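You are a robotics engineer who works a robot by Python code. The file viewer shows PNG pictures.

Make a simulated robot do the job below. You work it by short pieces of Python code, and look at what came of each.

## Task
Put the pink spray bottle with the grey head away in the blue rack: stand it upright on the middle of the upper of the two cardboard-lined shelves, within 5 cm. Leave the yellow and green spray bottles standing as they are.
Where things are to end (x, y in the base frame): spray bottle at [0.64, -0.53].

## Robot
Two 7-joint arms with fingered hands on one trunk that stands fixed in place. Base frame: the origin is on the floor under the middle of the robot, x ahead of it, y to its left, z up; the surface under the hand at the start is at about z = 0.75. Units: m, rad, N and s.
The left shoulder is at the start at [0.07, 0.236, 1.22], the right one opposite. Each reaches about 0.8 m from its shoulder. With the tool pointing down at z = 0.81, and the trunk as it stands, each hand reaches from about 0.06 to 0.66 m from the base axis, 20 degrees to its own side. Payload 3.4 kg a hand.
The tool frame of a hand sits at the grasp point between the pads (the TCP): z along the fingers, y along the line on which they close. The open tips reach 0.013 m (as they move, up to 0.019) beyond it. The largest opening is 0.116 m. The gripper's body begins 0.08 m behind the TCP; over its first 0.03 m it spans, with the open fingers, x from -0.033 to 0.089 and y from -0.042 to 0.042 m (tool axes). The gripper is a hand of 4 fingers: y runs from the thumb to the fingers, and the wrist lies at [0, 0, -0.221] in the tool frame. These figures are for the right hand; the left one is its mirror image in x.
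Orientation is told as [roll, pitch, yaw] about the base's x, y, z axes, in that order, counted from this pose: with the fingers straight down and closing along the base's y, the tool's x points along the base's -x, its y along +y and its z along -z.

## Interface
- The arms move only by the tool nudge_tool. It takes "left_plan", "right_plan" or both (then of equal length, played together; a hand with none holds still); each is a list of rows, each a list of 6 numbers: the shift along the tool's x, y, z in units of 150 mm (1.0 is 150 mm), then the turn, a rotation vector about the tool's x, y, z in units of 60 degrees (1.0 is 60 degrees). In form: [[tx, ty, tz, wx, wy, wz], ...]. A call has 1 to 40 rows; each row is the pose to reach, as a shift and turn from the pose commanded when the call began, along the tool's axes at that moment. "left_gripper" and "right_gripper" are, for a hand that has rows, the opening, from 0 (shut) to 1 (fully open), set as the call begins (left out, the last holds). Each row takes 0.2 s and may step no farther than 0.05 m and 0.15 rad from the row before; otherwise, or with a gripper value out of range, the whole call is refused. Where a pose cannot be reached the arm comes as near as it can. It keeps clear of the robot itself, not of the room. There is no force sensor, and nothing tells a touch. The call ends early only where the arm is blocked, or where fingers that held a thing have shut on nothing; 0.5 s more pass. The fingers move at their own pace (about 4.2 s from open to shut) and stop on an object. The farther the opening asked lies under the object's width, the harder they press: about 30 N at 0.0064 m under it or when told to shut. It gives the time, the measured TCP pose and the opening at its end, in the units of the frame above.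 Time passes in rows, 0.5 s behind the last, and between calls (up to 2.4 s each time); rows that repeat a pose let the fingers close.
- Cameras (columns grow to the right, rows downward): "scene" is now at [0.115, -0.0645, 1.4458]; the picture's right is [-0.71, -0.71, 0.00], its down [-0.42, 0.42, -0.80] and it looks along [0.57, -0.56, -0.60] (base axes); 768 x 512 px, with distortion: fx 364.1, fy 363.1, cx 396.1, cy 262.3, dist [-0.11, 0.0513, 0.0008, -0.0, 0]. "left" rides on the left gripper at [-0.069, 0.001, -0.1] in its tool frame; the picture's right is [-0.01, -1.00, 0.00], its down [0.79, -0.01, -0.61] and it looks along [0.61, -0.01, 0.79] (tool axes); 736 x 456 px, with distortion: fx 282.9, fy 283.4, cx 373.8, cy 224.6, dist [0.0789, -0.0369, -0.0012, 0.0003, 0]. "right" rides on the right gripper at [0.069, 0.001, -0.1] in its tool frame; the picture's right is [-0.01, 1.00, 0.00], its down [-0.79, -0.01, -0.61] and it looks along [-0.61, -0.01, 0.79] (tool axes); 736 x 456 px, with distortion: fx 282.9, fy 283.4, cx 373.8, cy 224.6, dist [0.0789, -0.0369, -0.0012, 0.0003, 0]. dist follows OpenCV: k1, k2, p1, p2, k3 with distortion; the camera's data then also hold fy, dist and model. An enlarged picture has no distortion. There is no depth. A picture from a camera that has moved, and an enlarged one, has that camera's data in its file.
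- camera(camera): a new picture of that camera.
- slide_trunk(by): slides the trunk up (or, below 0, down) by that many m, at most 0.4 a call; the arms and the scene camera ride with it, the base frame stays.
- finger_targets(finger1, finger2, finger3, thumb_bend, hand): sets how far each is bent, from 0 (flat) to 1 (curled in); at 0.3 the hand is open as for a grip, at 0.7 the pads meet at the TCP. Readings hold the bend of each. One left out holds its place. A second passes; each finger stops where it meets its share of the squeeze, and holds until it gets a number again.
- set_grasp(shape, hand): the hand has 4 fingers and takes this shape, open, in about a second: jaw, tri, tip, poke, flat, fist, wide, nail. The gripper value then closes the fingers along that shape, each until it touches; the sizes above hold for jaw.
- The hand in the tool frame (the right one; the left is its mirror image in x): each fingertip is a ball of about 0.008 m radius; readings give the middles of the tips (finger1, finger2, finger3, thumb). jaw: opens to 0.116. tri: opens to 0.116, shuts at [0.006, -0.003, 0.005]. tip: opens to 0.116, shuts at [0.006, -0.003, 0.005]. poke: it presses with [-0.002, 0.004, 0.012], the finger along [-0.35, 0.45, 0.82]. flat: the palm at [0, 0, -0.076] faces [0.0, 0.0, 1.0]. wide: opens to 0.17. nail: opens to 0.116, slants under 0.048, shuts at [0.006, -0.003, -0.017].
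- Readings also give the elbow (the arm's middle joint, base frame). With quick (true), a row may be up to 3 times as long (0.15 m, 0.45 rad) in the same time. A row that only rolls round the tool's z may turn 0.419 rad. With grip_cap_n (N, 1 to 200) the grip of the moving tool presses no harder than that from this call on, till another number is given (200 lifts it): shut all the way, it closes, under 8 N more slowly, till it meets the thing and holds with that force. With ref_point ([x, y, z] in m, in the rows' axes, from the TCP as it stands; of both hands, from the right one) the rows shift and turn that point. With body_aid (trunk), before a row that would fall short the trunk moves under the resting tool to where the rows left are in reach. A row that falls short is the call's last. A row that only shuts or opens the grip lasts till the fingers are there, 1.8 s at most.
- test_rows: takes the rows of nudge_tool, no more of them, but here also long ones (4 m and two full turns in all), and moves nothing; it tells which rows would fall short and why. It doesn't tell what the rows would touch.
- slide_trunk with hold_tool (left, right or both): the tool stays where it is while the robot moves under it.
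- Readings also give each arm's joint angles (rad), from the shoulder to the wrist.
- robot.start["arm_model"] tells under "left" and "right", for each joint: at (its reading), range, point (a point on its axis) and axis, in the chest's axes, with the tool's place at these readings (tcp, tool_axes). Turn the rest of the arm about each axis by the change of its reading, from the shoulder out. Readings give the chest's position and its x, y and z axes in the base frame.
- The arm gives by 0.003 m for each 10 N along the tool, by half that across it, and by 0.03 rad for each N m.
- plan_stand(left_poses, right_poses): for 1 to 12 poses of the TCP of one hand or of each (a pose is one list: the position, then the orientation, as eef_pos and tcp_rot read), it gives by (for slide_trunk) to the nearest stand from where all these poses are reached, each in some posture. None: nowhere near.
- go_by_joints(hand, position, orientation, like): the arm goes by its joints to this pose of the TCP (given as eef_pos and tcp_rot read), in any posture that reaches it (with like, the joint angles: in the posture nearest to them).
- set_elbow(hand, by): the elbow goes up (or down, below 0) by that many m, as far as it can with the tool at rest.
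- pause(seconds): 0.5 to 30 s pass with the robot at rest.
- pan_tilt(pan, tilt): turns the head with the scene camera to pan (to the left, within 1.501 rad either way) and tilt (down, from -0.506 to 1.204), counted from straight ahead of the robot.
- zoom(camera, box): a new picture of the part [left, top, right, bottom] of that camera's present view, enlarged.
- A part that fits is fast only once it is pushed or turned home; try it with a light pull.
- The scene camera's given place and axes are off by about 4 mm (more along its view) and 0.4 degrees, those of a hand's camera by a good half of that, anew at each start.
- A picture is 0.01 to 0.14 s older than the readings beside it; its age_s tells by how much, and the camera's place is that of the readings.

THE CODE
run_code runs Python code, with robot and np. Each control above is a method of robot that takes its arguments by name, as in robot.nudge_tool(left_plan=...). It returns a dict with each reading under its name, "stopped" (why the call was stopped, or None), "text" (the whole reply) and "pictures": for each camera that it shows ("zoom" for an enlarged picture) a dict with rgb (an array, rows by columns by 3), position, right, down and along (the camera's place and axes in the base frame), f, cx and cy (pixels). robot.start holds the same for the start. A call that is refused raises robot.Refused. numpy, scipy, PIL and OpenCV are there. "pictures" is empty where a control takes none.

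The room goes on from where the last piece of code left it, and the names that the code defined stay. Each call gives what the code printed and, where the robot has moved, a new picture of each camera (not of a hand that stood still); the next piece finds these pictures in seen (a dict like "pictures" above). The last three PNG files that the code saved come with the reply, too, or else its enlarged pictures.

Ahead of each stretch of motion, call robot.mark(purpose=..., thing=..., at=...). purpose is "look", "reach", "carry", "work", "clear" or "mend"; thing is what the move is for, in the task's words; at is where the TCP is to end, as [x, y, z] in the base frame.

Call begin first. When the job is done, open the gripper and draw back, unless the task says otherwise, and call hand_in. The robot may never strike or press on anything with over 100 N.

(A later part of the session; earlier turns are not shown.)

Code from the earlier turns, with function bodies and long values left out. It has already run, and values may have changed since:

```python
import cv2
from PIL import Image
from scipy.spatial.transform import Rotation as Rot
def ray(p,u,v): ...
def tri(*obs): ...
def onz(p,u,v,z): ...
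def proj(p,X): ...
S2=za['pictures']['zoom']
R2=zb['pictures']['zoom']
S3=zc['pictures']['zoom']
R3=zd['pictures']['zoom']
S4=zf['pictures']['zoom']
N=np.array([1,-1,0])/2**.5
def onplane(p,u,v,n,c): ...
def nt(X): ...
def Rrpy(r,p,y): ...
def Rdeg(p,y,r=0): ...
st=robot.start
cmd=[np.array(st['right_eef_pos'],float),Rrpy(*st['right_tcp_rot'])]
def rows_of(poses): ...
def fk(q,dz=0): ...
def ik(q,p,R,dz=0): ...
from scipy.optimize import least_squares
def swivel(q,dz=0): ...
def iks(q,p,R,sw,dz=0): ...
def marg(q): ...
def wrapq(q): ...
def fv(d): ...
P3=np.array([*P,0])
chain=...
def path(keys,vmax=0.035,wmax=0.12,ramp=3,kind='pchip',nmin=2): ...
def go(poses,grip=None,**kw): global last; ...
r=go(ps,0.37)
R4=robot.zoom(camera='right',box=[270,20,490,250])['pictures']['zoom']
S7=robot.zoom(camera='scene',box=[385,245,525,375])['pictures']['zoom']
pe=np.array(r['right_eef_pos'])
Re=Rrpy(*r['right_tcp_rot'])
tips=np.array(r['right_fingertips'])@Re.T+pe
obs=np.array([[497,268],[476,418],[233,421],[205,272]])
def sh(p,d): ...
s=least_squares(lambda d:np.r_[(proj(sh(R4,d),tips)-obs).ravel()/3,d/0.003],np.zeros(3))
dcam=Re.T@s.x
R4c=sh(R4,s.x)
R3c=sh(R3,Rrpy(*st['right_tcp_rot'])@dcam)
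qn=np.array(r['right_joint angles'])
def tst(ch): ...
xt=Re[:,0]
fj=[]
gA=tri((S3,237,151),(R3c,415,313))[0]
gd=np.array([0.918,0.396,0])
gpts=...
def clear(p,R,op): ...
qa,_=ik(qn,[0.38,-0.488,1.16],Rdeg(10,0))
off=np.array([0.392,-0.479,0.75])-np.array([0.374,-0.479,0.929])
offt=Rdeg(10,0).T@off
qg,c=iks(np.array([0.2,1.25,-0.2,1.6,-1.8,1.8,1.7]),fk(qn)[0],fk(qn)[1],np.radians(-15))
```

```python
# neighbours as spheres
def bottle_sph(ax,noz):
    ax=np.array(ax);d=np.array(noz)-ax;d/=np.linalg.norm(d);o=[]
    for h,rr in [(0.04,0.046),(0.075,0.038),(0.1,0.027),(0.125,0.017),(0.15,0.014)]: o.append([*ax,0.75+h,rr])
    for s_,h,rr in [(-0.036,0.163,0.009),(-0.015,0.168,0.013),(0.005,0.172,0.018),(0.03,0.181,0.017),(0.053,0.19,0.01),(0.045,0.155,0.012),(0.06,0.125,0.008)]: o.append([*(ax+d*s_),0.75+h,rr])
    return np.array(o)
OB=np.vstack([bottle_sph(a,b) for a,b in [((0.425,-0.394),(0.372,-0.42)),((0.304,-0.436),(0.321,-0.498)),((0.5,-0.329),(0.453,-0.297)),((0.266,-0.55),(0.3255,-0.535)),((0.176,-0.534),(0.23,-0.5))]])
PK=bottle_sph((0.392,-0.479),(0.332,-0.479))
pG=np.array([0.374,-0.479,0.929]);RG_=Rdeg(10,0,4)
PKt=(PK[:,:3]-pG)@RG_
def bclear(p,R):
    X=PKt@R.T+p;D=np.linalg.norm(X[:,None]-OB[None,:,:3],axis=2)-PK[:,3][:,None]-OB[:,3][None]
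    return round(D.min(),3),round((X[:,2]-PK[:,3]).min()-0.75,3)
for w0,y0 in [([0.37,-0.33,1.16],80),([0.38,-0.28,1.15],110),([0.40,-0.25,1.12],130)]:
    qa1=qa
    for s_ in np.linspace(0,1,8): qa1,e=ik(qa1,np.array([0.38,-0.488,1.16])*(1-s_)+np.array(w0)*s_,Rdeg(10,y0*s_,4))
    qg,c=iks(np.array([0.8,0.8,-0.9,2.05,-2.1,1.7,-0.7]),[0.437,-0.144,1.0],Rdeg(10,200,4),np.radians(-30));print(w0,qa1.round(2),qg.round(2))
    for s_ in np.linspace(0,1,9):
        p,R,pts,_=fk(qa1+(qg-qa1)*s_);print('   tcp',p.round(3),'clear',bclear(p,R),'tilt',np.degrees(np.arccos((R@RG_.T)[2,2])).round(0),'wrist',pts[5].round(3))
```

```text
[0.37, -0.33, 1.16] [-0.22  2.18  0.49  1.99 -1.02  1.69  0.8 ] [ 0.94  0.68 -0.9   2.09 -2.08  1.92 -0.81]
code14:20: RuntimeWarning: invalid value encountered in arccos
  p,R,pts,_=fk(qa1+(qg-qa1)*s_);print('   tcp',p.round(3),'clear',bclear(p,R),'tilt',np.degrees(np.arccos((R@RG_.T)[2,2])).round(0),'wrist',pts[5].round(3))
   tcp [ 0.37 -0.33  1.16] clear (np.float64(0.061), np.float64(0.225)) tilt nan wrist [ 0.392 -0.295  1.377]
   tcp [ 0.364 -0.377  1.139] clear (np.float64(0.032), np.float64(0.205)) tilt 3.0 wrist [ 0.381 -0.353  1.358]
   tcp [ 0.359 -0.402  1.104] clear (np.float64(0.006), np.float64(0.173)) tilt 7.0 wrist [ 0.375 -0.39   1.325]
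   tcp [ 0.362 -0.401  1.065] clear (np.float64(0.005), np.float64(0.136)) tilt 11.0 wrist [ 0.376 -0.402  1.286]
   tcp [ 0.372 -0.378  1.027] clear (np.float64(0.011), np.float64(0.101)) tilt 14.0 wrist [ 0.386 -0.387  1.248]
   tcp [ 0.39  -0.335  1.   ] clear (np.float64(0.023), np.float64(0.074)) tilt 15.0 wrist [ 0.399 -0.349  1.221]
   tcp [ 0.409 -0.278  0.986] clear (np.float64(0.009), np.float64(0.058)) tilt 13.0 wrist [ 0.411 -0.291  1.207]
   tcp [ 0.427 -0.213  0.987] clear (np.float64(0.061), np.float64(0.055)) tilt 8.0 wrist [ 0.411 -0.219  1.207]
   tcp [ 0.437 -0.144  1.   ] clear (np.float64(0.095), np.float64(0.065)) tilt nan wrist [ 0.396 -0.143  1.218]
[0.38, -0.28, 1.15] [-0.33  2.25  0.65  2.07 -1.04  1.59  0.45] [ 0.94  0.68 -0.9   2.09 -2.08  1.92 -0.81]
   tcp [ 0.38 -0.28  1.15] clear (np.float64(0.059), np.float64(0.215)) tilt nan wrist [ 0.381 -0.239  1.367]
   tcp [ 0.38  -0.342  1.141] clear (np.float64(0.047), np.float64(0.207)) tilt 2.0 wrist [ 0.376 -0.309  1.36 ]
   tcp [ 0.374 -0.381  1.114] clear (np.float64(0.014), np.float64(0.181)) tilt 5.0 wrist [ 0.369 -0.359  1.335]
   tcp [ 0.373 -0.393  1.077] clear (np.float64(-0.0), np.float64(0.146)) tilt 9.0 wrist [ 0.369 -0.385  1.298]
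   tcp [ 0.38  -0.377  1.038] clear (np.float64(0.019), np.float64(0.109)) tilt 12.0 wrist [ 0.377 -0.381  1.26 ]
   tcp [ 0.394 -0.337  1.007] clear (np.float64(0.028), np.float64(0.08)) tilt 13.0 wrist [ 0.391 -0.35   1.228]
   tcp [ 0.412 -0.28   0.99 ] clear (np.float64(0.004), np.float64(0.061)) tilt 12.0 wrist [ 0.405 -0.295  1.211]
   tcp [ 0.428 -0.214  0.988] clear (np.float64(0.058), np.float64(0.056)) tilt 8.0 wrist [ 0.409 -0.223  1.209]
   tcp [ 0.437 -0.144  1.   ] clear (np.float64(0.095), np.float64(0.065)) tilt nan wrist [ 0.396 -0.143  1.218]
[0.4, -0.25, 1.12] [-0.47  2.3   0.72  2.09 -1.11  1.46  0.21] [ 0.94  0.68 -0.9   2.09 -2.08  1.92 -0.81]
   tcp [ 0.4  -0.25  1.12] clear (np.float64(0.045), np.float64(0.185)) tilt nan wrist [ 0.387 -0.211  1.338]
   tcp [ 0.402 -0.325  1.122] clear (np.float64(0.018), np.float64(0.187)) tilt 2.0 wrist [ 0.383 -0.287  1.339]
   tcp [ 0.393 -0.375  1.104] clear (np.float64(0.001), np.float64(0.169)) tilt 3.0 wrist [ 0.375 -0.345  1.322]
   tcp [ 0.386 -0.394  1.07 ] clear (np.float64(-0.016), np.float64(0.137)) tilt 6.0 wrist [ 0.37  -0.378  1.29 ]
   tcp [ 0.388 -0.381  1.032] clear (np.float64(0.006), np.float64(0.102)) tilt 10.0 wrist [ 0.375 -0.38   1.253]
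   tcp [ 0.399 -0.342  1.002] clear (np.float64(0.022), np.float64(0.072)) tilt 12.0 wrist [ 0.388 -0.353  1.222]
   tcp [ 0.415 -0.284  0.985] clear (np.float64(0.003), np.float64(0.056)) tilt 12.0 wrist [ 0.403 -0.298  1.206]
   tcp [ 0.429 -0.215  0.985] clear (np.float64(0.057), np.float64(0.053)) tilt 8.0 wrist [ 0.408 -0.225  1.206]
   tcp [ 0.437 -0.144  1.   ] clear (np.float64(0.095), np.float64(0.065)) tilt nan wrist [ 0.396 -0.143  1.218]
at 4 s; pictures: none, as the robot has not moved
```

```python
from scipy.spatial.transform import Slerp
def simchain(q,ch):
    p0,Ra=fk(q)[:2];dz0=0
    for it in ch:
        p,R=it[:2];dz=it[2] if len(it)>2 else 0
        sl=Slerp([0,1],Rot.from_matrix([Ra,R]));em=0;mm=9
        for s_ in np.linspace(0,1,12)[1:]:
            q,e=ik(q,p0*(1-s_)+np.array(p)*s_,sl(s_).as_matrix(),dz0*(1-s_)+dz*s_);em=max(em,e);mm=min(mm,marg(q))
        p0,Ra,dz0=np.array(p),R,dz
        print(np.round(p,3),q.round(2),'err',round(em,3),'marg',round(mm,2),'sw',np.degrees(swivel(q,dz)).round(),'elbow',fk(q,dz)[2][3].round(2))
    return q
pg2=[0.378,-0.482,0.988]
qg,c=iks(np.array([0.2,1.25,-0.2,1.6,-1.8,1.8,1.7]),pg2,RG_,np.radians(-17));print(qg.round(3))
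for s_ in np.linspace(0,1,7):
    p,R,pts,_=fk(qn+(qg-qn)*s_);print('   tcp',p.round(3),'wrist n',round(pts[5]@N,3))
tail=[(P3+0.017*fv(20)+[0,0,0.929],Rdeg(10,200,4)),(P3-0.02*fv(35)+[0,0,0.87],Rdeg(45,220)),(P3+[0,0,0.795],Rdeg(65,222)),([0.47,-0.2,1.0],Rdeg(65,205)),([0.53,-0.38,1.17],Rdeg(65,180)),([0.64,-0.53,1.145],Rdeg(65,168))]
print('rows lift');simchain(qg,[(pG,RG_),([0.383,-0.49,1.16],RG_),([0.36,-0.33,1.16],Rdeg(10,80,4)),([0.39,-0.2,1.05],Rdeg(10,150,4))]+tail)
print('trunk lift');simchain(qg,[(pG,RG_),([0.383,-0.49,1.16],RG_,0.2),([0.36,-0.33,1.16],Rdeg(10,100,4),0.2),(P3+0.017*fv(20)+[0,0,1.15],Rdeg(10,200,4),0.2)]+tail)
```

```text
[ 0.252  1.314 -0.093  1.65  -1.717  1.917  1.703]
   tcp [ 0.378 -0.48   0.988] wrist n 0.638
   tcp [ 0.37  -0.492  0.992] wrist n 0.641
   tcp [ 0.365 -0.5    0.993] wrist n 0.644
   tcp [ 0.363 -0.502  0.992] wrist n 0.646
   tcp [ 0.364 -0.5    0.99 ] wrist n 0.647
   tcp [ 0.369 -0.493  0.988] wrist n 0.647
   tcp [ 0.378 -0.482  0.988] wrist n 0.646
rows lift
[ 0.374 -0.479  0.929] [ 0.12  1.28 -0.1   1.64 -1.77  1.78  1.69] err 0.0 marg 0.1 sw -14.0 elbow [ 0.11 -0.5   1.14]
[ 0.383 -0.49   1.16 ] [ 2.68  1.3  -2.42  1.45 -1.27  2.01  1.67] err 0.03 marg 0.0 sw -0.0 elbow [ 0.13 -0.5   1.29]
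[ 0.36 -0.33  1.16] [ 2.66  1.17 -2.27  2.03 -1.15  1.89  0.92] err 0.0 marg 0.0 sw 10.0 elbow [ 0.15 -0.48  1.32]
[ 0.39 -0.2   1.05] [ 2.31  0.86 -2.18  2.23 -1.37  1.39  0.17] err 0.0 marg 0.17 sw 24.0 elbow [ 0.23 -0.43  1.34]
[ 0.436 -0.144  0.929] [ 1.97  0.67 -2.25  2.07 -1.69  1.02 -0.54] err 0.0 marg 0.29 sw 27.0 elbow [ 0.29 -0.39  1.29]
[ 0.404 -0.161  0.87 ] [ 1.06  1.33 -1.8   2.3  -2.86  0.5  -0.65] err 0.0 marg 0.0 sw 8.0 elbow [ 0.15 -0.5   1.17]
[ 0.42  -0.15   0.795] [-0.16  0.94 -0.7   1.86 -2.86 -0.02 -1.25] err 0.0 marg 0.0 sw -16.0 elbow [ 0.06 -0.45  1.04]
[ 0.47 -0.2   1.  ] [-0.36  1.07 -0.06  2.43 -2.73  0.6  -0.99] err 0.0 marg 0.01 sw -23.0 elbow [ 0.05 -0.48  1.09]
[ 0.53 -0.38  1.17] [-0.35  1.3   0.62  2.26 -2.23  0.96 -0.93] err 0.0 marg 0.06 sw -19.0 elbow [ 0.07 -0.5   1.16]
[ 0.64  -0.53   1.145] [-0.58  1.87  0.42  1.56 -2.13  0.4  -0.66] err 0.0 marg 0.31 sw 18.0 elbow [ 0.14 -0.49  1.28]
trunk lift
[ 0.374 -0.479  0.929] [ 0.12  1.28 -0.1   1.64 -1.77  1.78  1.69] err 0.0 marg 0.1 sw -14.0 elbow [ 0.11 -0.5   1.14]
[ 0.383 -0.49   1.16 ] [ 0.25  1.27 -0.14  1.59 -1.77  1.87  1.66] err 0.0 marg 0.14 sw -17.0 elbow [ 0.12 -0.5   1.35]
[ 0.36 -0.33  1.16] [ 0.41  1.18 -0.45  2.23 -1.98  1.94  0.6 ] err 0.0 marg 0.07 sw -19.0 elbow [ 0.14 -0.48  1.32]
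[ 0.436 -0.144  1.15 ] [ 0.85  0.71 -0.96  2.08 -2.18  1.81 -0.83] err 0.0 marg 0.04 sw -29.0 elbow [ 0.25 -0.4   1.28]
[ 0.436 -0.144  0.929] [ 0.81  0.72 -0.99  2.06 -2.23  1.76 -0.84] err 0.0 marg 0.2 sw -29.0 elbow [ 0.24 -0.4   1.08]
[ 0.404 -0.161  0.87 ] [ 0.29  1.29 -0.99  2.3  -2.68  0.56 -0.99] err 0.0 marg 0.19 sw -4.0 elbow [ 0.11 -0.49  1.13]
[ 0.42  -0.15   0.795] [-0.16  0.94 -0.7   1.86 -2.86 -0.02 -1.25] err 0.0 marg 0.0 sw -16.0 elbow [ 0.06 -0.45  1.04]
[ 0.47 -0.2   1.  ] [-0.36  1.07 -0.06  2.43 -2.73  0.6  -0.99] err 0.0 marg 0.01 sw -23.0 elbow [ 0.05 -0.48  1.09]
[ 0.53 -0.38  1.17] [-0.35  1.3   0.62  2.26 -2.23  0.96 -0.93] err 0.0 marg 0.06 sw -19.0 elbow [ 0.07 -0.5   1.16]
[ 0.64  -0.53   1.145] [-0.58  1.87  0.42  1.56 -2.13  0.4  -0.66] err 0.0 marg 0.31 sw 18.0 elbow [ 0.14 -0.49  1.28]
at 4 s; pictures: none, as the robot has not moved
```

```python
robot.mark(purpose='reach',thing='pink spray bottle',at=[0.374,-0.479,0.929])
pg2=[0.379,-0.483,0.985]
r=robot.go_by_joints(hand='right',position=pg2,orientation=list(map(float,np.radians([4,10,0]))),like=list(map(float,qg)))
print(r['text'])
cmd[0],cmd[1]=np.array(pg2),RG_
```

```text
clock: 5.7
left_eef_pos: [0.4097, -0.0496, 1.3523]
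left_tcp_rot: [0.002, 0.003, 0.003]
left_width: 0.1158
left_shape: jaw
left_bend: [0.3, 0.3, 0.3, 0.3]
left_fingertips: [[-0.019, 0.0659, 0.0048], [0.0191, 0.0662, 0.0053], [0.019, -0.0659, 0.0053], [-0.0187, -0.0659, 0.005]]
left_joint angles: [2.503, -0.197, -1.88, 0.658, -0.611, 2.005, -0.642]
left_elbow: [0.2324, 0.1577, 1.4279]
right_eef_pos: [0.3783, -0.4825, 0.9856]
right_tcp_rot: [0.067, 0.176, 0.002]
right_width: 0.0427
right_shape: jaw
right_bend: [0.55, 0.55, 0.55, 0.55]
right_fingertips: [[0.0183, 0.0299, 0.0048], [-0.0188, 0.0285, 0.0051], [-0.0189, -0.0293, 0.0053], [0.0189, -0.0302, 0.0051]]
right_joint angles: [0.244, 1.342, -0.113, 1.66, -1.691, 1.89, 1.71]
right_elbow: [0.1126, -0.5036, 1.1637]
trunk travel left (down, up): [-0.727, 0.213]
chest position: [0.0024, -0.0028, 1.2199]
chest axes: [[1.0, 0.0001, -0.002], [-0.0001, 1.0, 0.0021], [0.002, -0.0021, 1.0]]
head pan, tilt: [-0.784, 0.641]
at 6 s; pictures: scene, right
```

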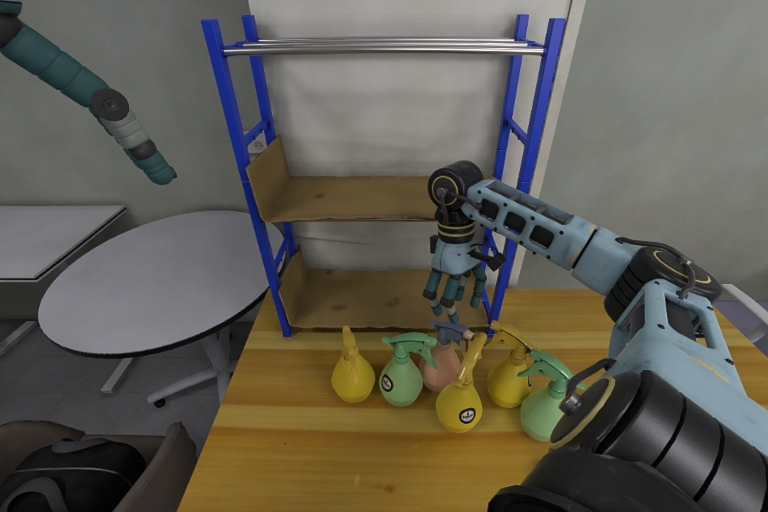

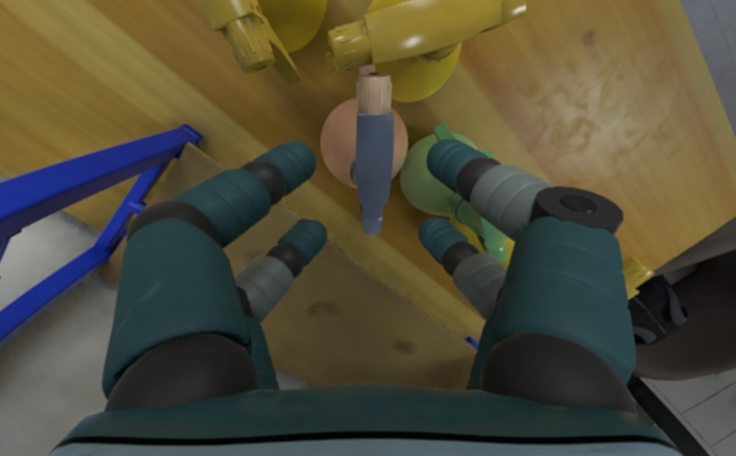

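```python
print('rows lift',tst([(pG,RG_),([0.383,-0.49,1.16],RG_),([0.36,-0.33,1.16],Rdeg(10,80,4)),([0.39,-0.2,1.05],Rdeg(10,150,4))]+tail))
print('trunk lift (same arm path)',tst([(pG,RG_),([0.383,-0.49,0.96],RG_),([0.37,-0.33,0.96],Rdeg(10,100,4))]+tail))
R5=robot.zoom(camera='right',box=[270,20,490,250])['pictures']['zoom']
Re=Rrpy(*r['right_tcp_rot']);R5c=sh(R5,Re@dcam)
print(proj(R5c,np.array([[0.3474,-0.4698,0.9466],[0.3473,-0.4871,0.9477],[0.4329,-0.4741,0.9139],[0.4335,-0.4852,0.9125]])))
for sft in ([0,0],[0.006,-0.008],[0.008,-0.012],[0.012,-0.012]):
    print(sft,min(bclear(pG+[*sft,dz],RG_)[0] for dz in np.linspace(0.03,0.24,22)),[bclear(pG+np.array([*sft,0.03])*s_,RG_)[0] for s_ in (0,.3,.6,1)])
```

```text
rows lift every row is in reach
trunk lift (same arm path) every row is in reach
[[395.4434093  175.80633401]
 [325.38097508 177.79536229]
 [369.34326982 417.17633492]
 [338.83840253 418.2529111 ]]
[0, 0] -0.004 [np.float64(-0.001), np.float64(-0.0), np.float64(0.0), np.float64(-0.004)]
[0.006, -0.008] 0.003 [np.float64(-0.001), np.float64(0.001), np.float64(0.003), np.float64(0.003)]
[0.008, -0.012] 0.005 [np.float64(-0.001), np.float64(0.002), np.float64(0.005), np.float64(0.007)]
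[0.012, -0.012] 0.009 [np.float64(-0.001), np.float64(0.002), np.float64(0.005), np.float64(0.01)]
at 6 s; pictures: scene, 041_zoom.png
```

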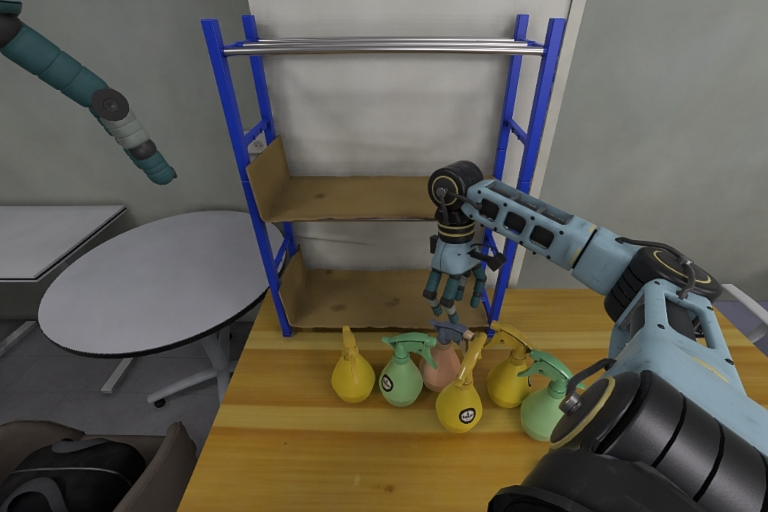

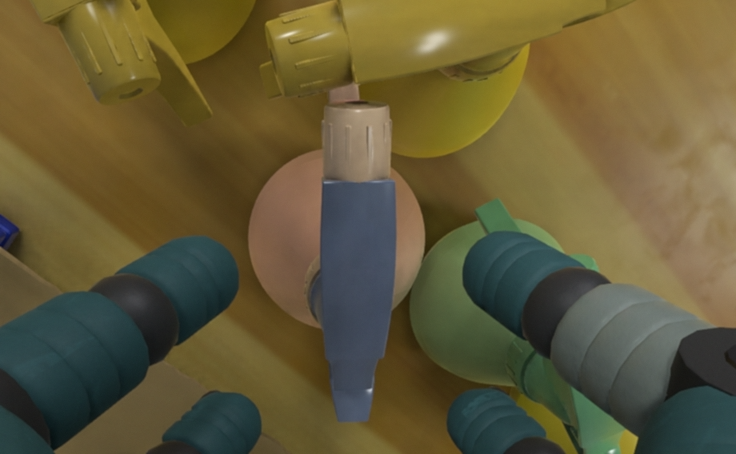

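```python
pG=np.array([0.3745,-0.4795,0.928])
robot.mark(purpose='reach',thing='pink spray bottle',at=list(map(float,pG)))
r=go(path([(pG,RG_)],vmax=0.016,ramp=2),0.31)
S7=robot.zoom(camera='scene',box=[400,285,510,380])['pictures']['zoom']
```

```text
6 rows; stopped: None cmd [ 0.3745 -0.4795  0.928 ]
clock: 7.4
right_eef_pos: [0.3756, -0.4789, 0.9257]
right_tcp_rot: [0.067, 0.176, 0.002]
right_width: 0.0347
right_shape: jaw
right_bend: [0.58, 0.58, 0.58, 0.58]
right_fingertips: [[0.0185, 0.0256, 0.0056], [-0.0185, 0.0259, 0.0046], [-0.0183, -0.0257, 0.0048], [0.0192, -0.0264, 0.0042]]
right_joint angles: [0.164, 1.363, -0.218, 1.655, -1.689, 1.702, 1.707]
right_elbow: [0.1052, -0.5042, 1.1617]
right joints allow a turn about the tool's z of: [1.396, -4.712]
trunk travel left (down, up): [-0.727, 0.213]
chest position: [0.0026, -0.0034, 1.2186]
chest axes: [[1.0, 0.0, -0.0022], [0.0, 1.0, 0.0021], [0.0022, -0.0021, 1.0]]
head pan, tilt: [-0.784, 0.641]
at 7 s; pictures: scene, right, 044_zoom.png
```

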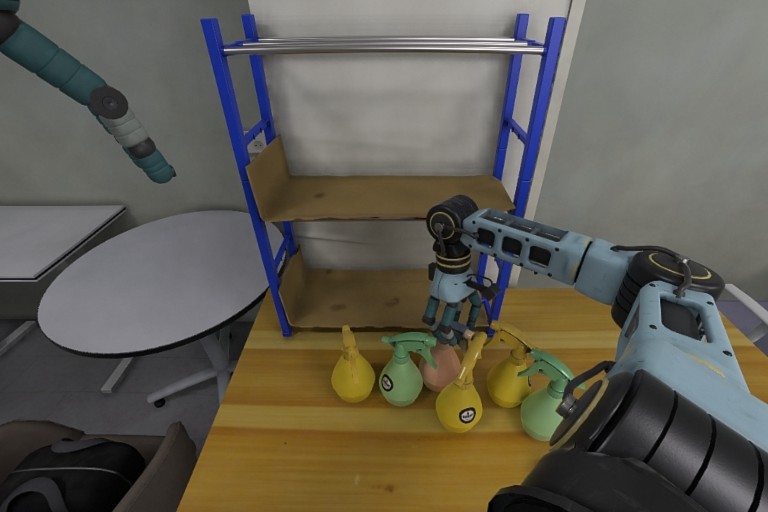

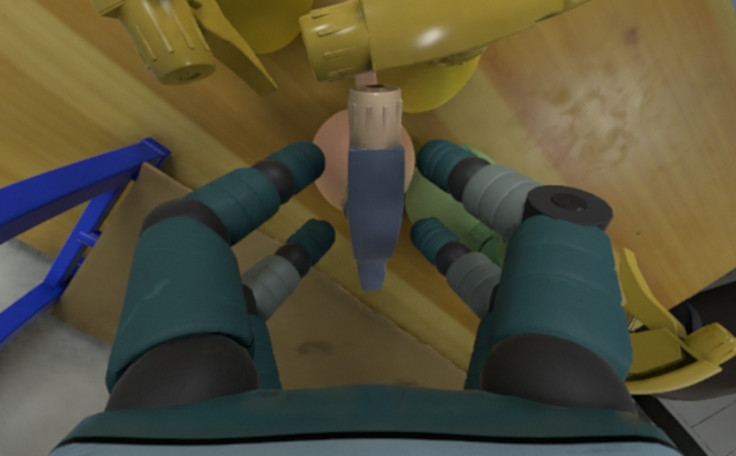

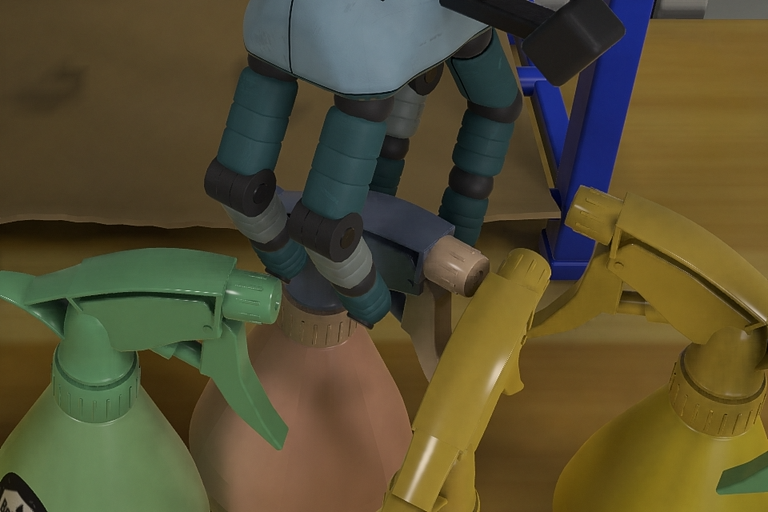

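```python
rr=robot.camera(camera='right');print(rr.get('right_eef_pos'))
pe=np.array(rr.get('right_eef_pos',r['right_eef_pos']));Re=Rrpy(*r['right_tcp_rot'])
im=S3['rgb'].copy()
for dz,col in [(0,(255,0,0)),(0.003,(0,255,0))]:
    for sx,w in [(0.019,0.008),(-0.019,0.011)]:
        X=pe+Re@np.array([sx,0,0.005])+[0,0,dz];X[1]=-0.479+w
        u,v=proj(S3,X)[0];cv2.circle(im,(int(u),int(v)),3,col,-1);print(X.round(4))
Image.fromarray(im[40:300,200:560]).resize((1080,780)).save('c.png')
```

```text
None
[ 0.356  -0.471   0.9241]
[ 0.3934 -0.468   0.9175]
[ 0.356  -0.471   0.9271]
[ 0.3934 -0.468   0.9205]
at 7 s; pictures: c.png
```

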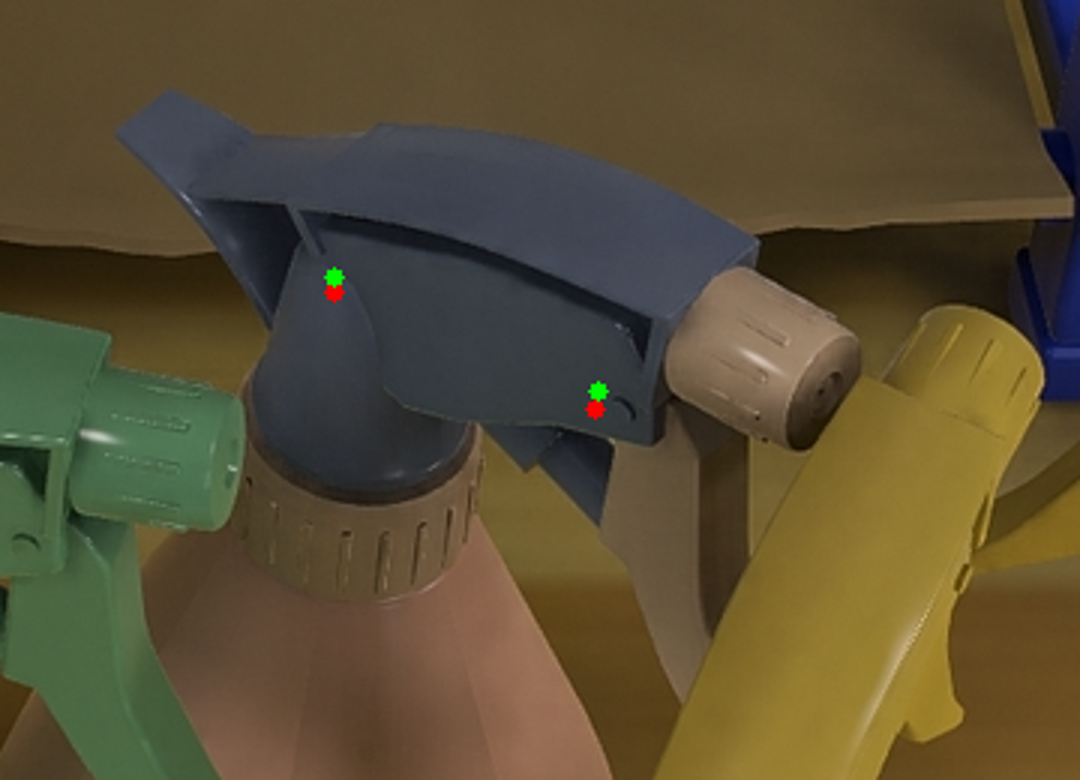

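```python
pG=np.array([0.3745,-0.4790,0.930])
r=go([(pG,RG_)]*5,0.0,grip_cap_n=25)
S7=robot.zoom(camera='scene',box=[400,285,510,380])['pictures']['zoom']
```

```text
5 rows; stopped: None cmd [ 0.3745 -0.479   0.93  ]
clock: 8.9
right_eef_pos: [0.3762, -0.4792, 0.9287]
right_tcp_rot: [0.067, 0.176, 0.002]
right_width: 0.0094
right_shape: jaw
right_bend: [0.65, 0.67, 0.67, 0.68]
right_fingertips: [[0.0196, 0.0151, 0.0048], [-0.0192, 0.013, 0.0044], [-0.0192, -0.0124, 0.0043], [0.0191, -0.0096, 0.004]]
right_joint angles: [0.166, 1.367, -0.216, 1.658, -1.686, 1.705, 1.709]
right_elbow: [0.107, -0.5047, 1.1663]
right joints allow a turn about the tool's z of: [1.396, -4.712]
trunk travel left (down, up): [-0.727, 0.213]
chest position: [0.0028, -0.0036, 1.2186]
chest axes: [[1.0, 0.0, -0.0023], [0.0, 1.0, 0.0022], [0.0023, -0.0022, 1.0]]
head pan, tilt: [-0.784, 0.641]
at 9 s; pictures: scene, right, 048_zoom.png
```

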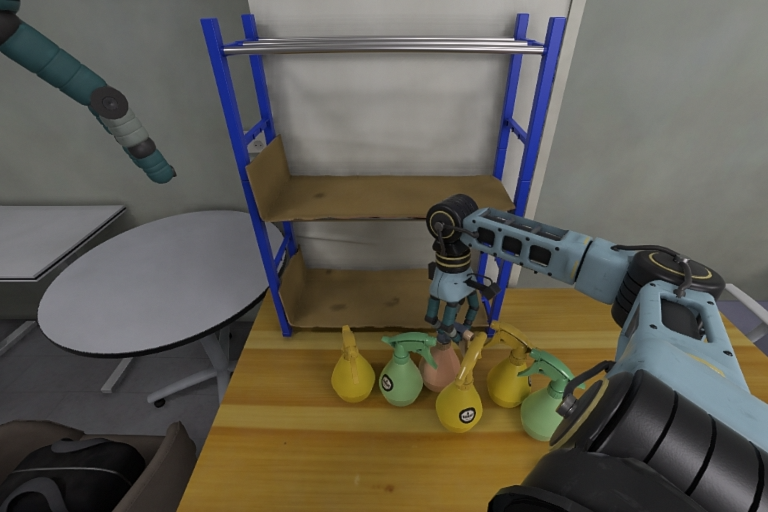

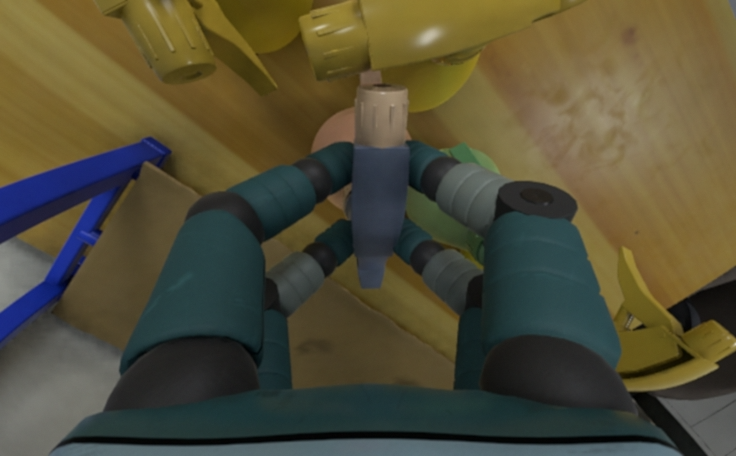

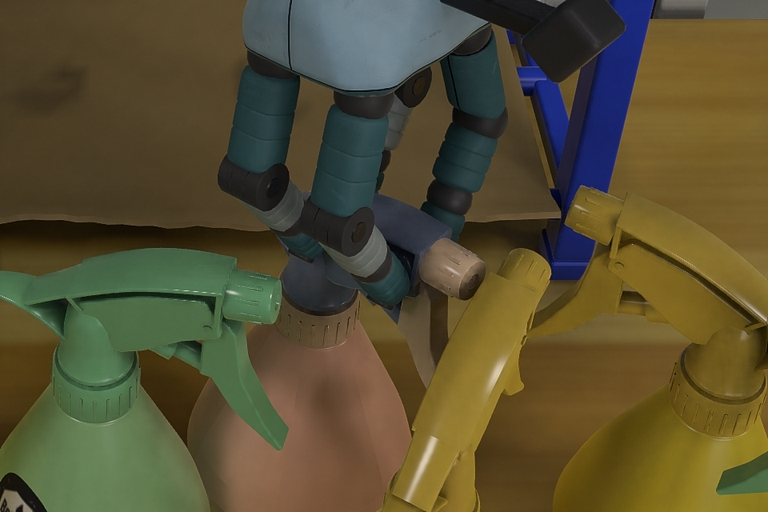

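```python
grasp_p=np.array(r['right_eef_pos']);grasp_R=Rrpy(*r['right_tcp_rot'])
robot.mark(purpose='carry',thing='pink spray bottle',at=[0.436,-0.144,0.93])
r=go(path([(pG+[0.004,-0.004,0.012],RG_),(pG+[0.013,-0.011,0.036],RG_)],vmax=0.011,ramp=2))
S7=robot.zoom(camera='scene',box=[380,270,530,400])['pictures']['zoom']
```

```text
6 rows; stopped: None cmd [ 0.3875 -0.49    0.966 ]
clock: 10.5
right_eef_pos: [0.3876, -0.4908, 0.9657]
right_tcp_rot: [0.067, 0.176, 0.002]
right_width: 0.0098
right_shape: jaw
right_bend: [0.65, 0.67, 0.67, 0.68]
right_fingertips: [[0.0196, 0.0151, 0.0048], [-0.0192, 0.013, 0.0044], [-0.0192, -0.0124, 0.0043], [0.0191, -0.0096, 0.004]]
right_joint angles: [0.332, 1.326, -0.239, 1.595, -1.714, 1.843, 1.674]
right_elbow: [0.1204, -0.4993, 1.158]
right joints allow a turn about the tool's z of: [1.396, -4.538]
trunk travel left (down, up): [-0.727, 0.213]
chest position: [0.0027, -0.0035, 1.2186]
chest axes: [[1.0, 0.0, -0.0022], [0.0, 1.0, 0.0021], [0.0022, -0.0021, 1.0]]
head pan, tilt: [-0.784, 0.641]
at 10 s; pictures: scene, right, 051_zoom.png
```

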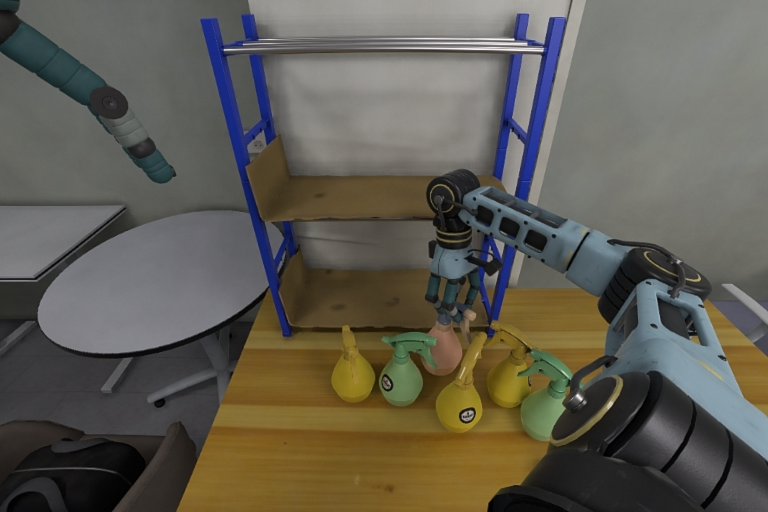

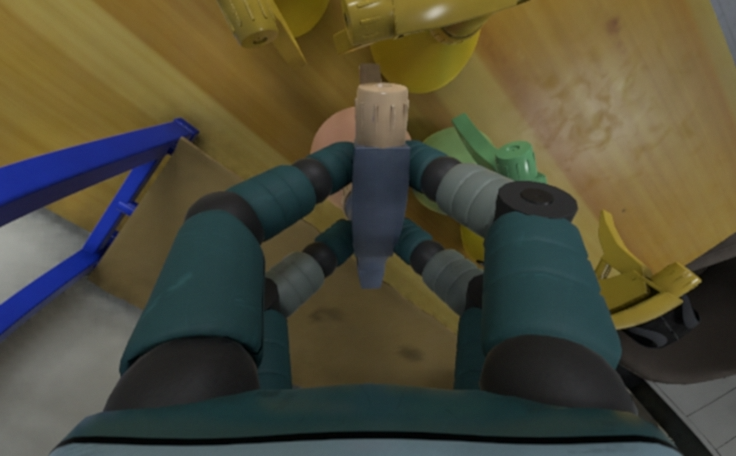

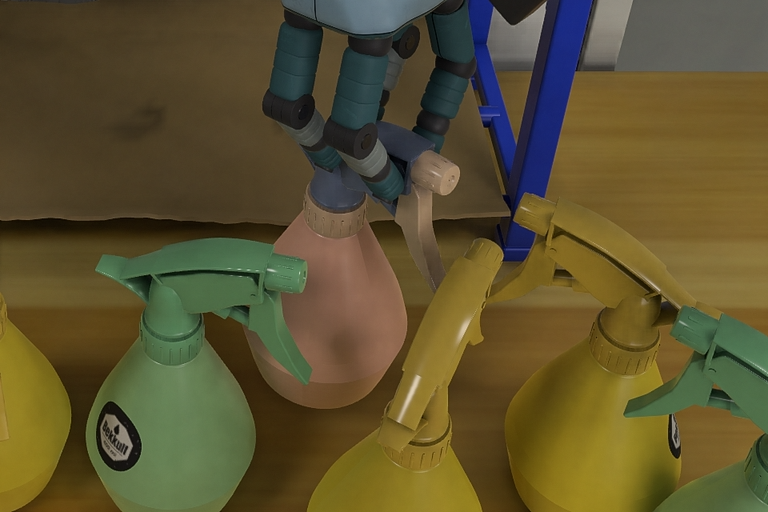

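```python
def trunk(by):
    r=robot.slide_trunk(by=by)
    print(r['stopped']);print('\n'.join(l for l in r['text'].split('\n') if not l.startswith('left') or 'eef' in l))
    cmd[0]=cmd[0]+[0,0,by]
    return r
r=trunk(0.2)
```

```text
None
clock: 13.2
left_eef_pos: [0.4095, -0.0486, 1.5528]
right_eef_pos: [0.3881, -0.4883, 1.1648]
right_tcp_rot: [0.067, 0.178, 0.002]
right_width: 0.0096
right_shape: jaw
right_bend: [0.66, 0.67, 0.67, 0.68]
right_fingertips: [[0.019, 0.014, 0.0041], [-0.0192, 0.013, 0.0044], [-0.0192, -0.0124, 0.0043], [0.0191, -0.0096, 0.004]]
right_joint angles: [0.344, 1.342, -0.272, 1.597, -1.7, 1.824, 1.676]
right_elbow: [0.1194, -0.5004, 1.3615]
trunk travel left (down, up): [-0.927, 0.013]
chest position: [0.0035, -0.0016, 1.4199]
chest axes: [[1.0, 0.0, -0.0022], [0.0, 1.0, 0.0017], [0.0022, -0.0017, 1.0]]
head pan, tilt: [-0.784, 0.641]
at 13 s; pictures: scene, right, left
```

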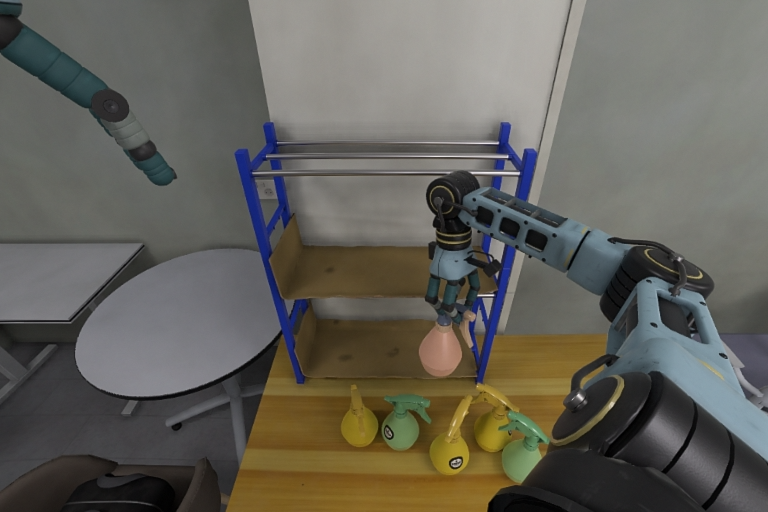

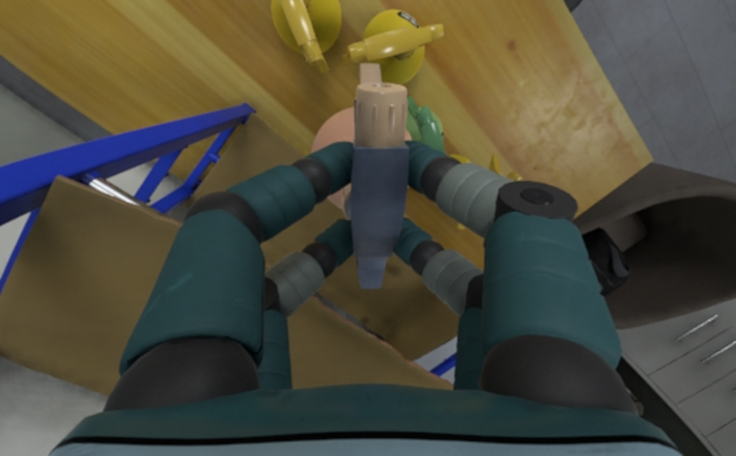

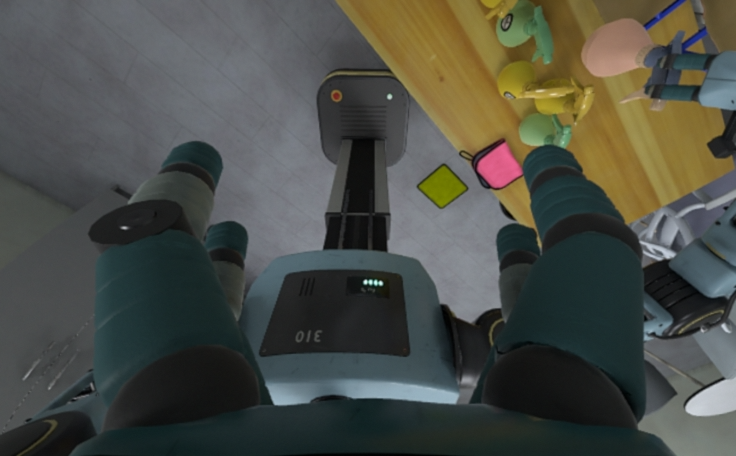

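```python
S8=robot.zoom(camera='scene',box=[240,200,540,400])['pictures']['zoom']
S9=robot.zoom(camera='scene',box=[390,290,510,385])['pictures']['zoom']
L9=robot.zoom(camera='left',box=[560,0,736,125])['pictures']['zoom']
pe=np.array(r['right_eef_pos']);Re=Rrpy(*r['right_tcp_rot'])
ax_t=grasp_R.T@(np.array([0.392,-0.479,0.75])-grasp_p);up_t=grasp_R.T@[0,0,1.]
b=pe+Re@ax_t;print(b)
for nm,p in (('a',S9),('b',L9)):
    im=p['rgb'].copy()
    for h,rad in [(0,0.03),(0.04,0.046),(0.125,0.016)]:
        C=np.array([b+[rad*np.cos(a),rad*np.sin(a),h] for a in np.linspace(0,6.28,40)])
        for u,v in proj(p,C): cv2.circle(im,(int(u),int(v)),1,(0,255,0),-1)
    Image.fromarray(im).save(nm+'.png')
Image.fromarray(S8['rgb']).save('c.png')
```

```text
[ 0.40354257 -0.48810071  0.98606876]
at 13 s; pictures: a.png, b.png, c.png
```

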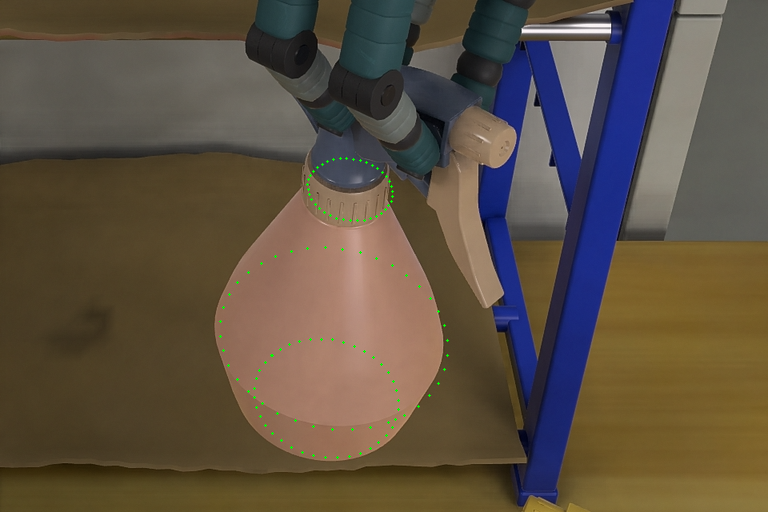

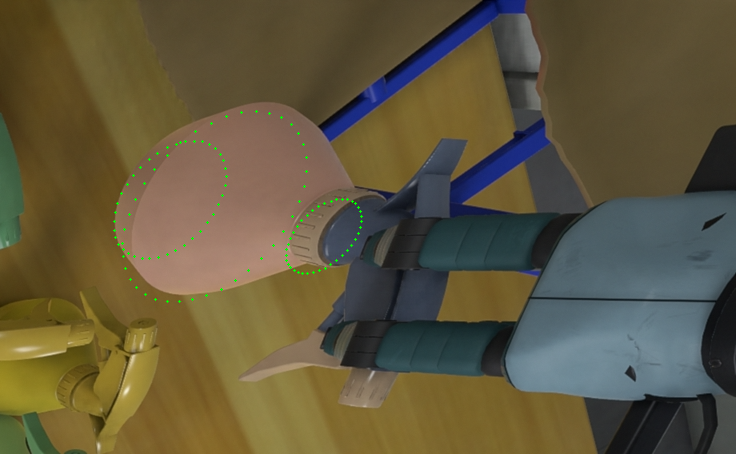

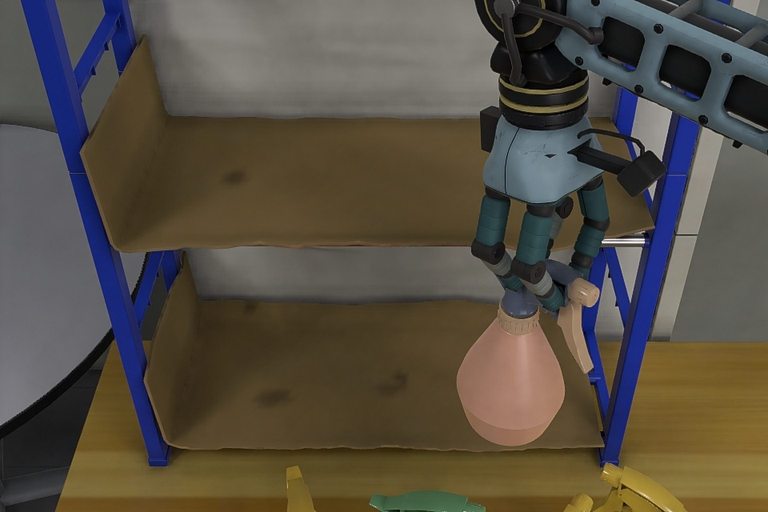

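```python
for nm,a,b_ in [('stain',(220,273),(234,178)),('FL',(88,333),(113,249)),('BL',(152,226),(168,116)),('FR',(679,302),(654,227)),('rod',(667,328),(644,241)),('edge',(290,328),(300,246)),('flap top',(124,125),(145,35))]:
    X,e=tri((S4,*a),(S8,*b_));print(nm,nt(X),e)
print('foot',tri((S2,241,490),(S8,158,466)))
Rn=sh(seen['right'],Re@dcam)
print('FR w hand',tri((S4,679,302),(S8,654,227),(Rn,57,175)))
print('stain w hand',tri((S4,220,273),(S8,234,178),(sh(R2,Rrpy(*st['right_tcp_rot'])@dcam),525,353)))
ax_t=grasp_R.T@(np.array([0.3935,-0.4785,0.75])-grasp_p)
P3=np.array([0.42,-0.15,0]);Rset=Rdeg(10,205,4)
pset=P3+[0,0,0.75]-Rset@ax_t;print(pset)
up=np.array([0,0,0.2])
carry=[([0.372,-0.39,1.168],Rdeg(10,50,4)),([0.378,-0.26,1.16],Rdeg(10,130,4)),(pset+up+[0,0,0.015],Rset)]
for psi in (40,45,50):
    t2=[(pset+up,Rset),(P3-0.02*fv(35)+[0,0,0.87]+up,Rdeg(45,175+psi)),(P3+[0,0,0.798]+up,Rdeg(65,180+psi)),([0.47,-0.2,1.2],Rdeg(65,205)),([0.53,-0.38,1.37],Rdeg(65,180)),([0.64,-0.53,1.345],Rdeg(65,168))]
    print(psi,tst(carry+t2))
ps=path(carry,vmax=0.03,wmax=0.14,kind='spline');print(len(ps),min(bclear(p,R)[0] for p,R in ps),max((p+R@[0.1,0,-0.12])@N for p,R in ps))
```

```text
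stain (0.8209, 0.1988, 1.1029) [0.0002, 0.0002]
FL (0.7293, 0.294, 1.0937) [0.0013, 0.0013]
BL (0.9332, 0.2872, 1.0995) [0.0, 0.0]
FR (0.7215, -0.1842, 1.1273) [0.0001, 0.0001]
rod (0.7427, -0.1863, 1.0916) [0.0006, 0.0006]
edge (0.7246, 0.1257, 1.1015) [0.0003, 0.0003]
flap top (0.9266, 0.2934, 1.202) [0.0003, 0.0003]
foot (array([ 0.7401, -0.3013,  0.7553]), [0.0003, 0.0003])
FR w hand (array([ 0.3816, -0.6433,  1.1252]), [0.0005, 0.0005, 0.0006])
stain w hand (array([ 0.7272, -0.4441,  1.0974]), [0.0017, 0.0006, 0.0016])
[ 0.43543157 -0.14153325  0.92867191]
40 every row is in reach
45 every row is in reach
50 every row is in reach
29 0.034 0.5702955364815837
at 13 s; pictures: scene
```

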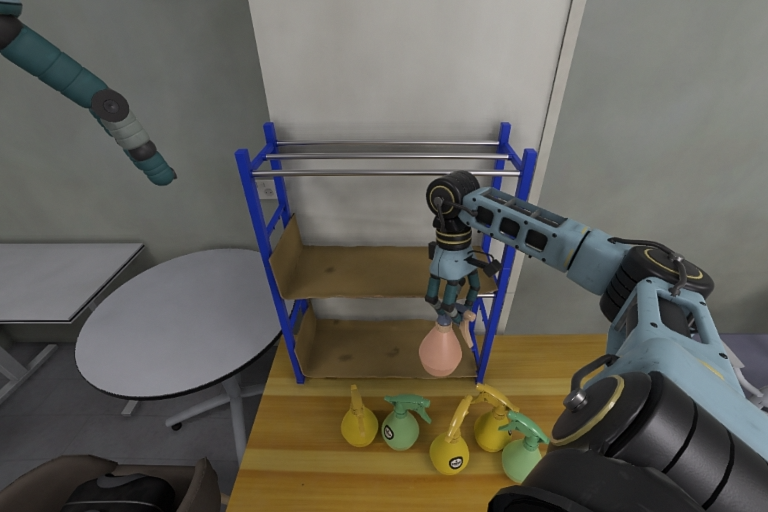

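```python
robot.mark(purpose='carry',thing='pink spray bottle',at=list(map(float,pset)))
carry[-1]=(pset+up+[0,0,0.012],Rset)
ps=path(carry,vmax=0.03,wmax=0.14,kind='spline')
r=go(ps)
if r['stopped'] is None and r['right_width']>0.006:
    r=trunk(-0.2)
```

```text
29 rows; stopped: None cmd [ 0.4354 -0.1415  1.1407]
clock: 19.6
right_eef_pos: [0.436, -0.1414, 1.1406]
right_tcp_rot: [0.063, 0.176, -2.705]
right_width: 0.0096
right_shape: jaw
right_bend: [0.66, 0.67, 0.67, 0.68]
right_fingertips: [[0.019, 0.014, 0.0041], [-0.0192, 0.013, 0.0044], [-0.0192, -0.0124, 0.0043], [0.0193, -0.0111, 0.0041]]
right_joint angles: [0.998, 0.787, -1.155, 2.093, -2.093, 1.667, -0.836]
right_elbow: [0.255, -0.4083, 1.3128]
right joints allow a turn about the tool's z of: [4.014, -2.269]
trunk travel left (down, up): [-0.927, 0.013]
chest position: [0.0047, -0.0013, 1.4208]
chest axes: [[1.0, 0.0, -0.0025], [0.0, 1.0, 0.0012], [0.0025, -0.0012, 1.0]]
head pan, tilt: [-0.784, 0.641]
None
clock: 22.6
left_eef_pos: [0.4089, -0.0506, 1.3528]
right_eef_pos: [0.4367, -0.1401, 0.9395]
right_tcp_rot: [0.065, 0.174, -2.704]
right_width: 0.0098
right_shape: jaw
right_bend: [0.66, 0.67, 0.67, 0.67]
right_fingertips: [[0.019, 0.014, 0.0041], [-0.0192, 0.013, 0.0044], [-0.0192, -0.0124, 0.0043], [0.0193, -0.0111, 0.0041]]
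right_joint angles: [0.995, 0.784, -1.15, 2.091, -2.096, 1.672, -0.84]
right_elbow: [0.2508, -0.4097, 1.1129]
trunk travel left (down, up): [-0.727, 0.213]
chest position: [0.0037, -0.0024, 1.2194]
chest axes: [[1.0, 0.0, -0.0029], [0.0, 1.0, 0.0014], [0.0029, -0.0014, 1.0]]
head pan, tilt: [-0.784, 0.641]
at 23 s; pictures: scene, right, left
```

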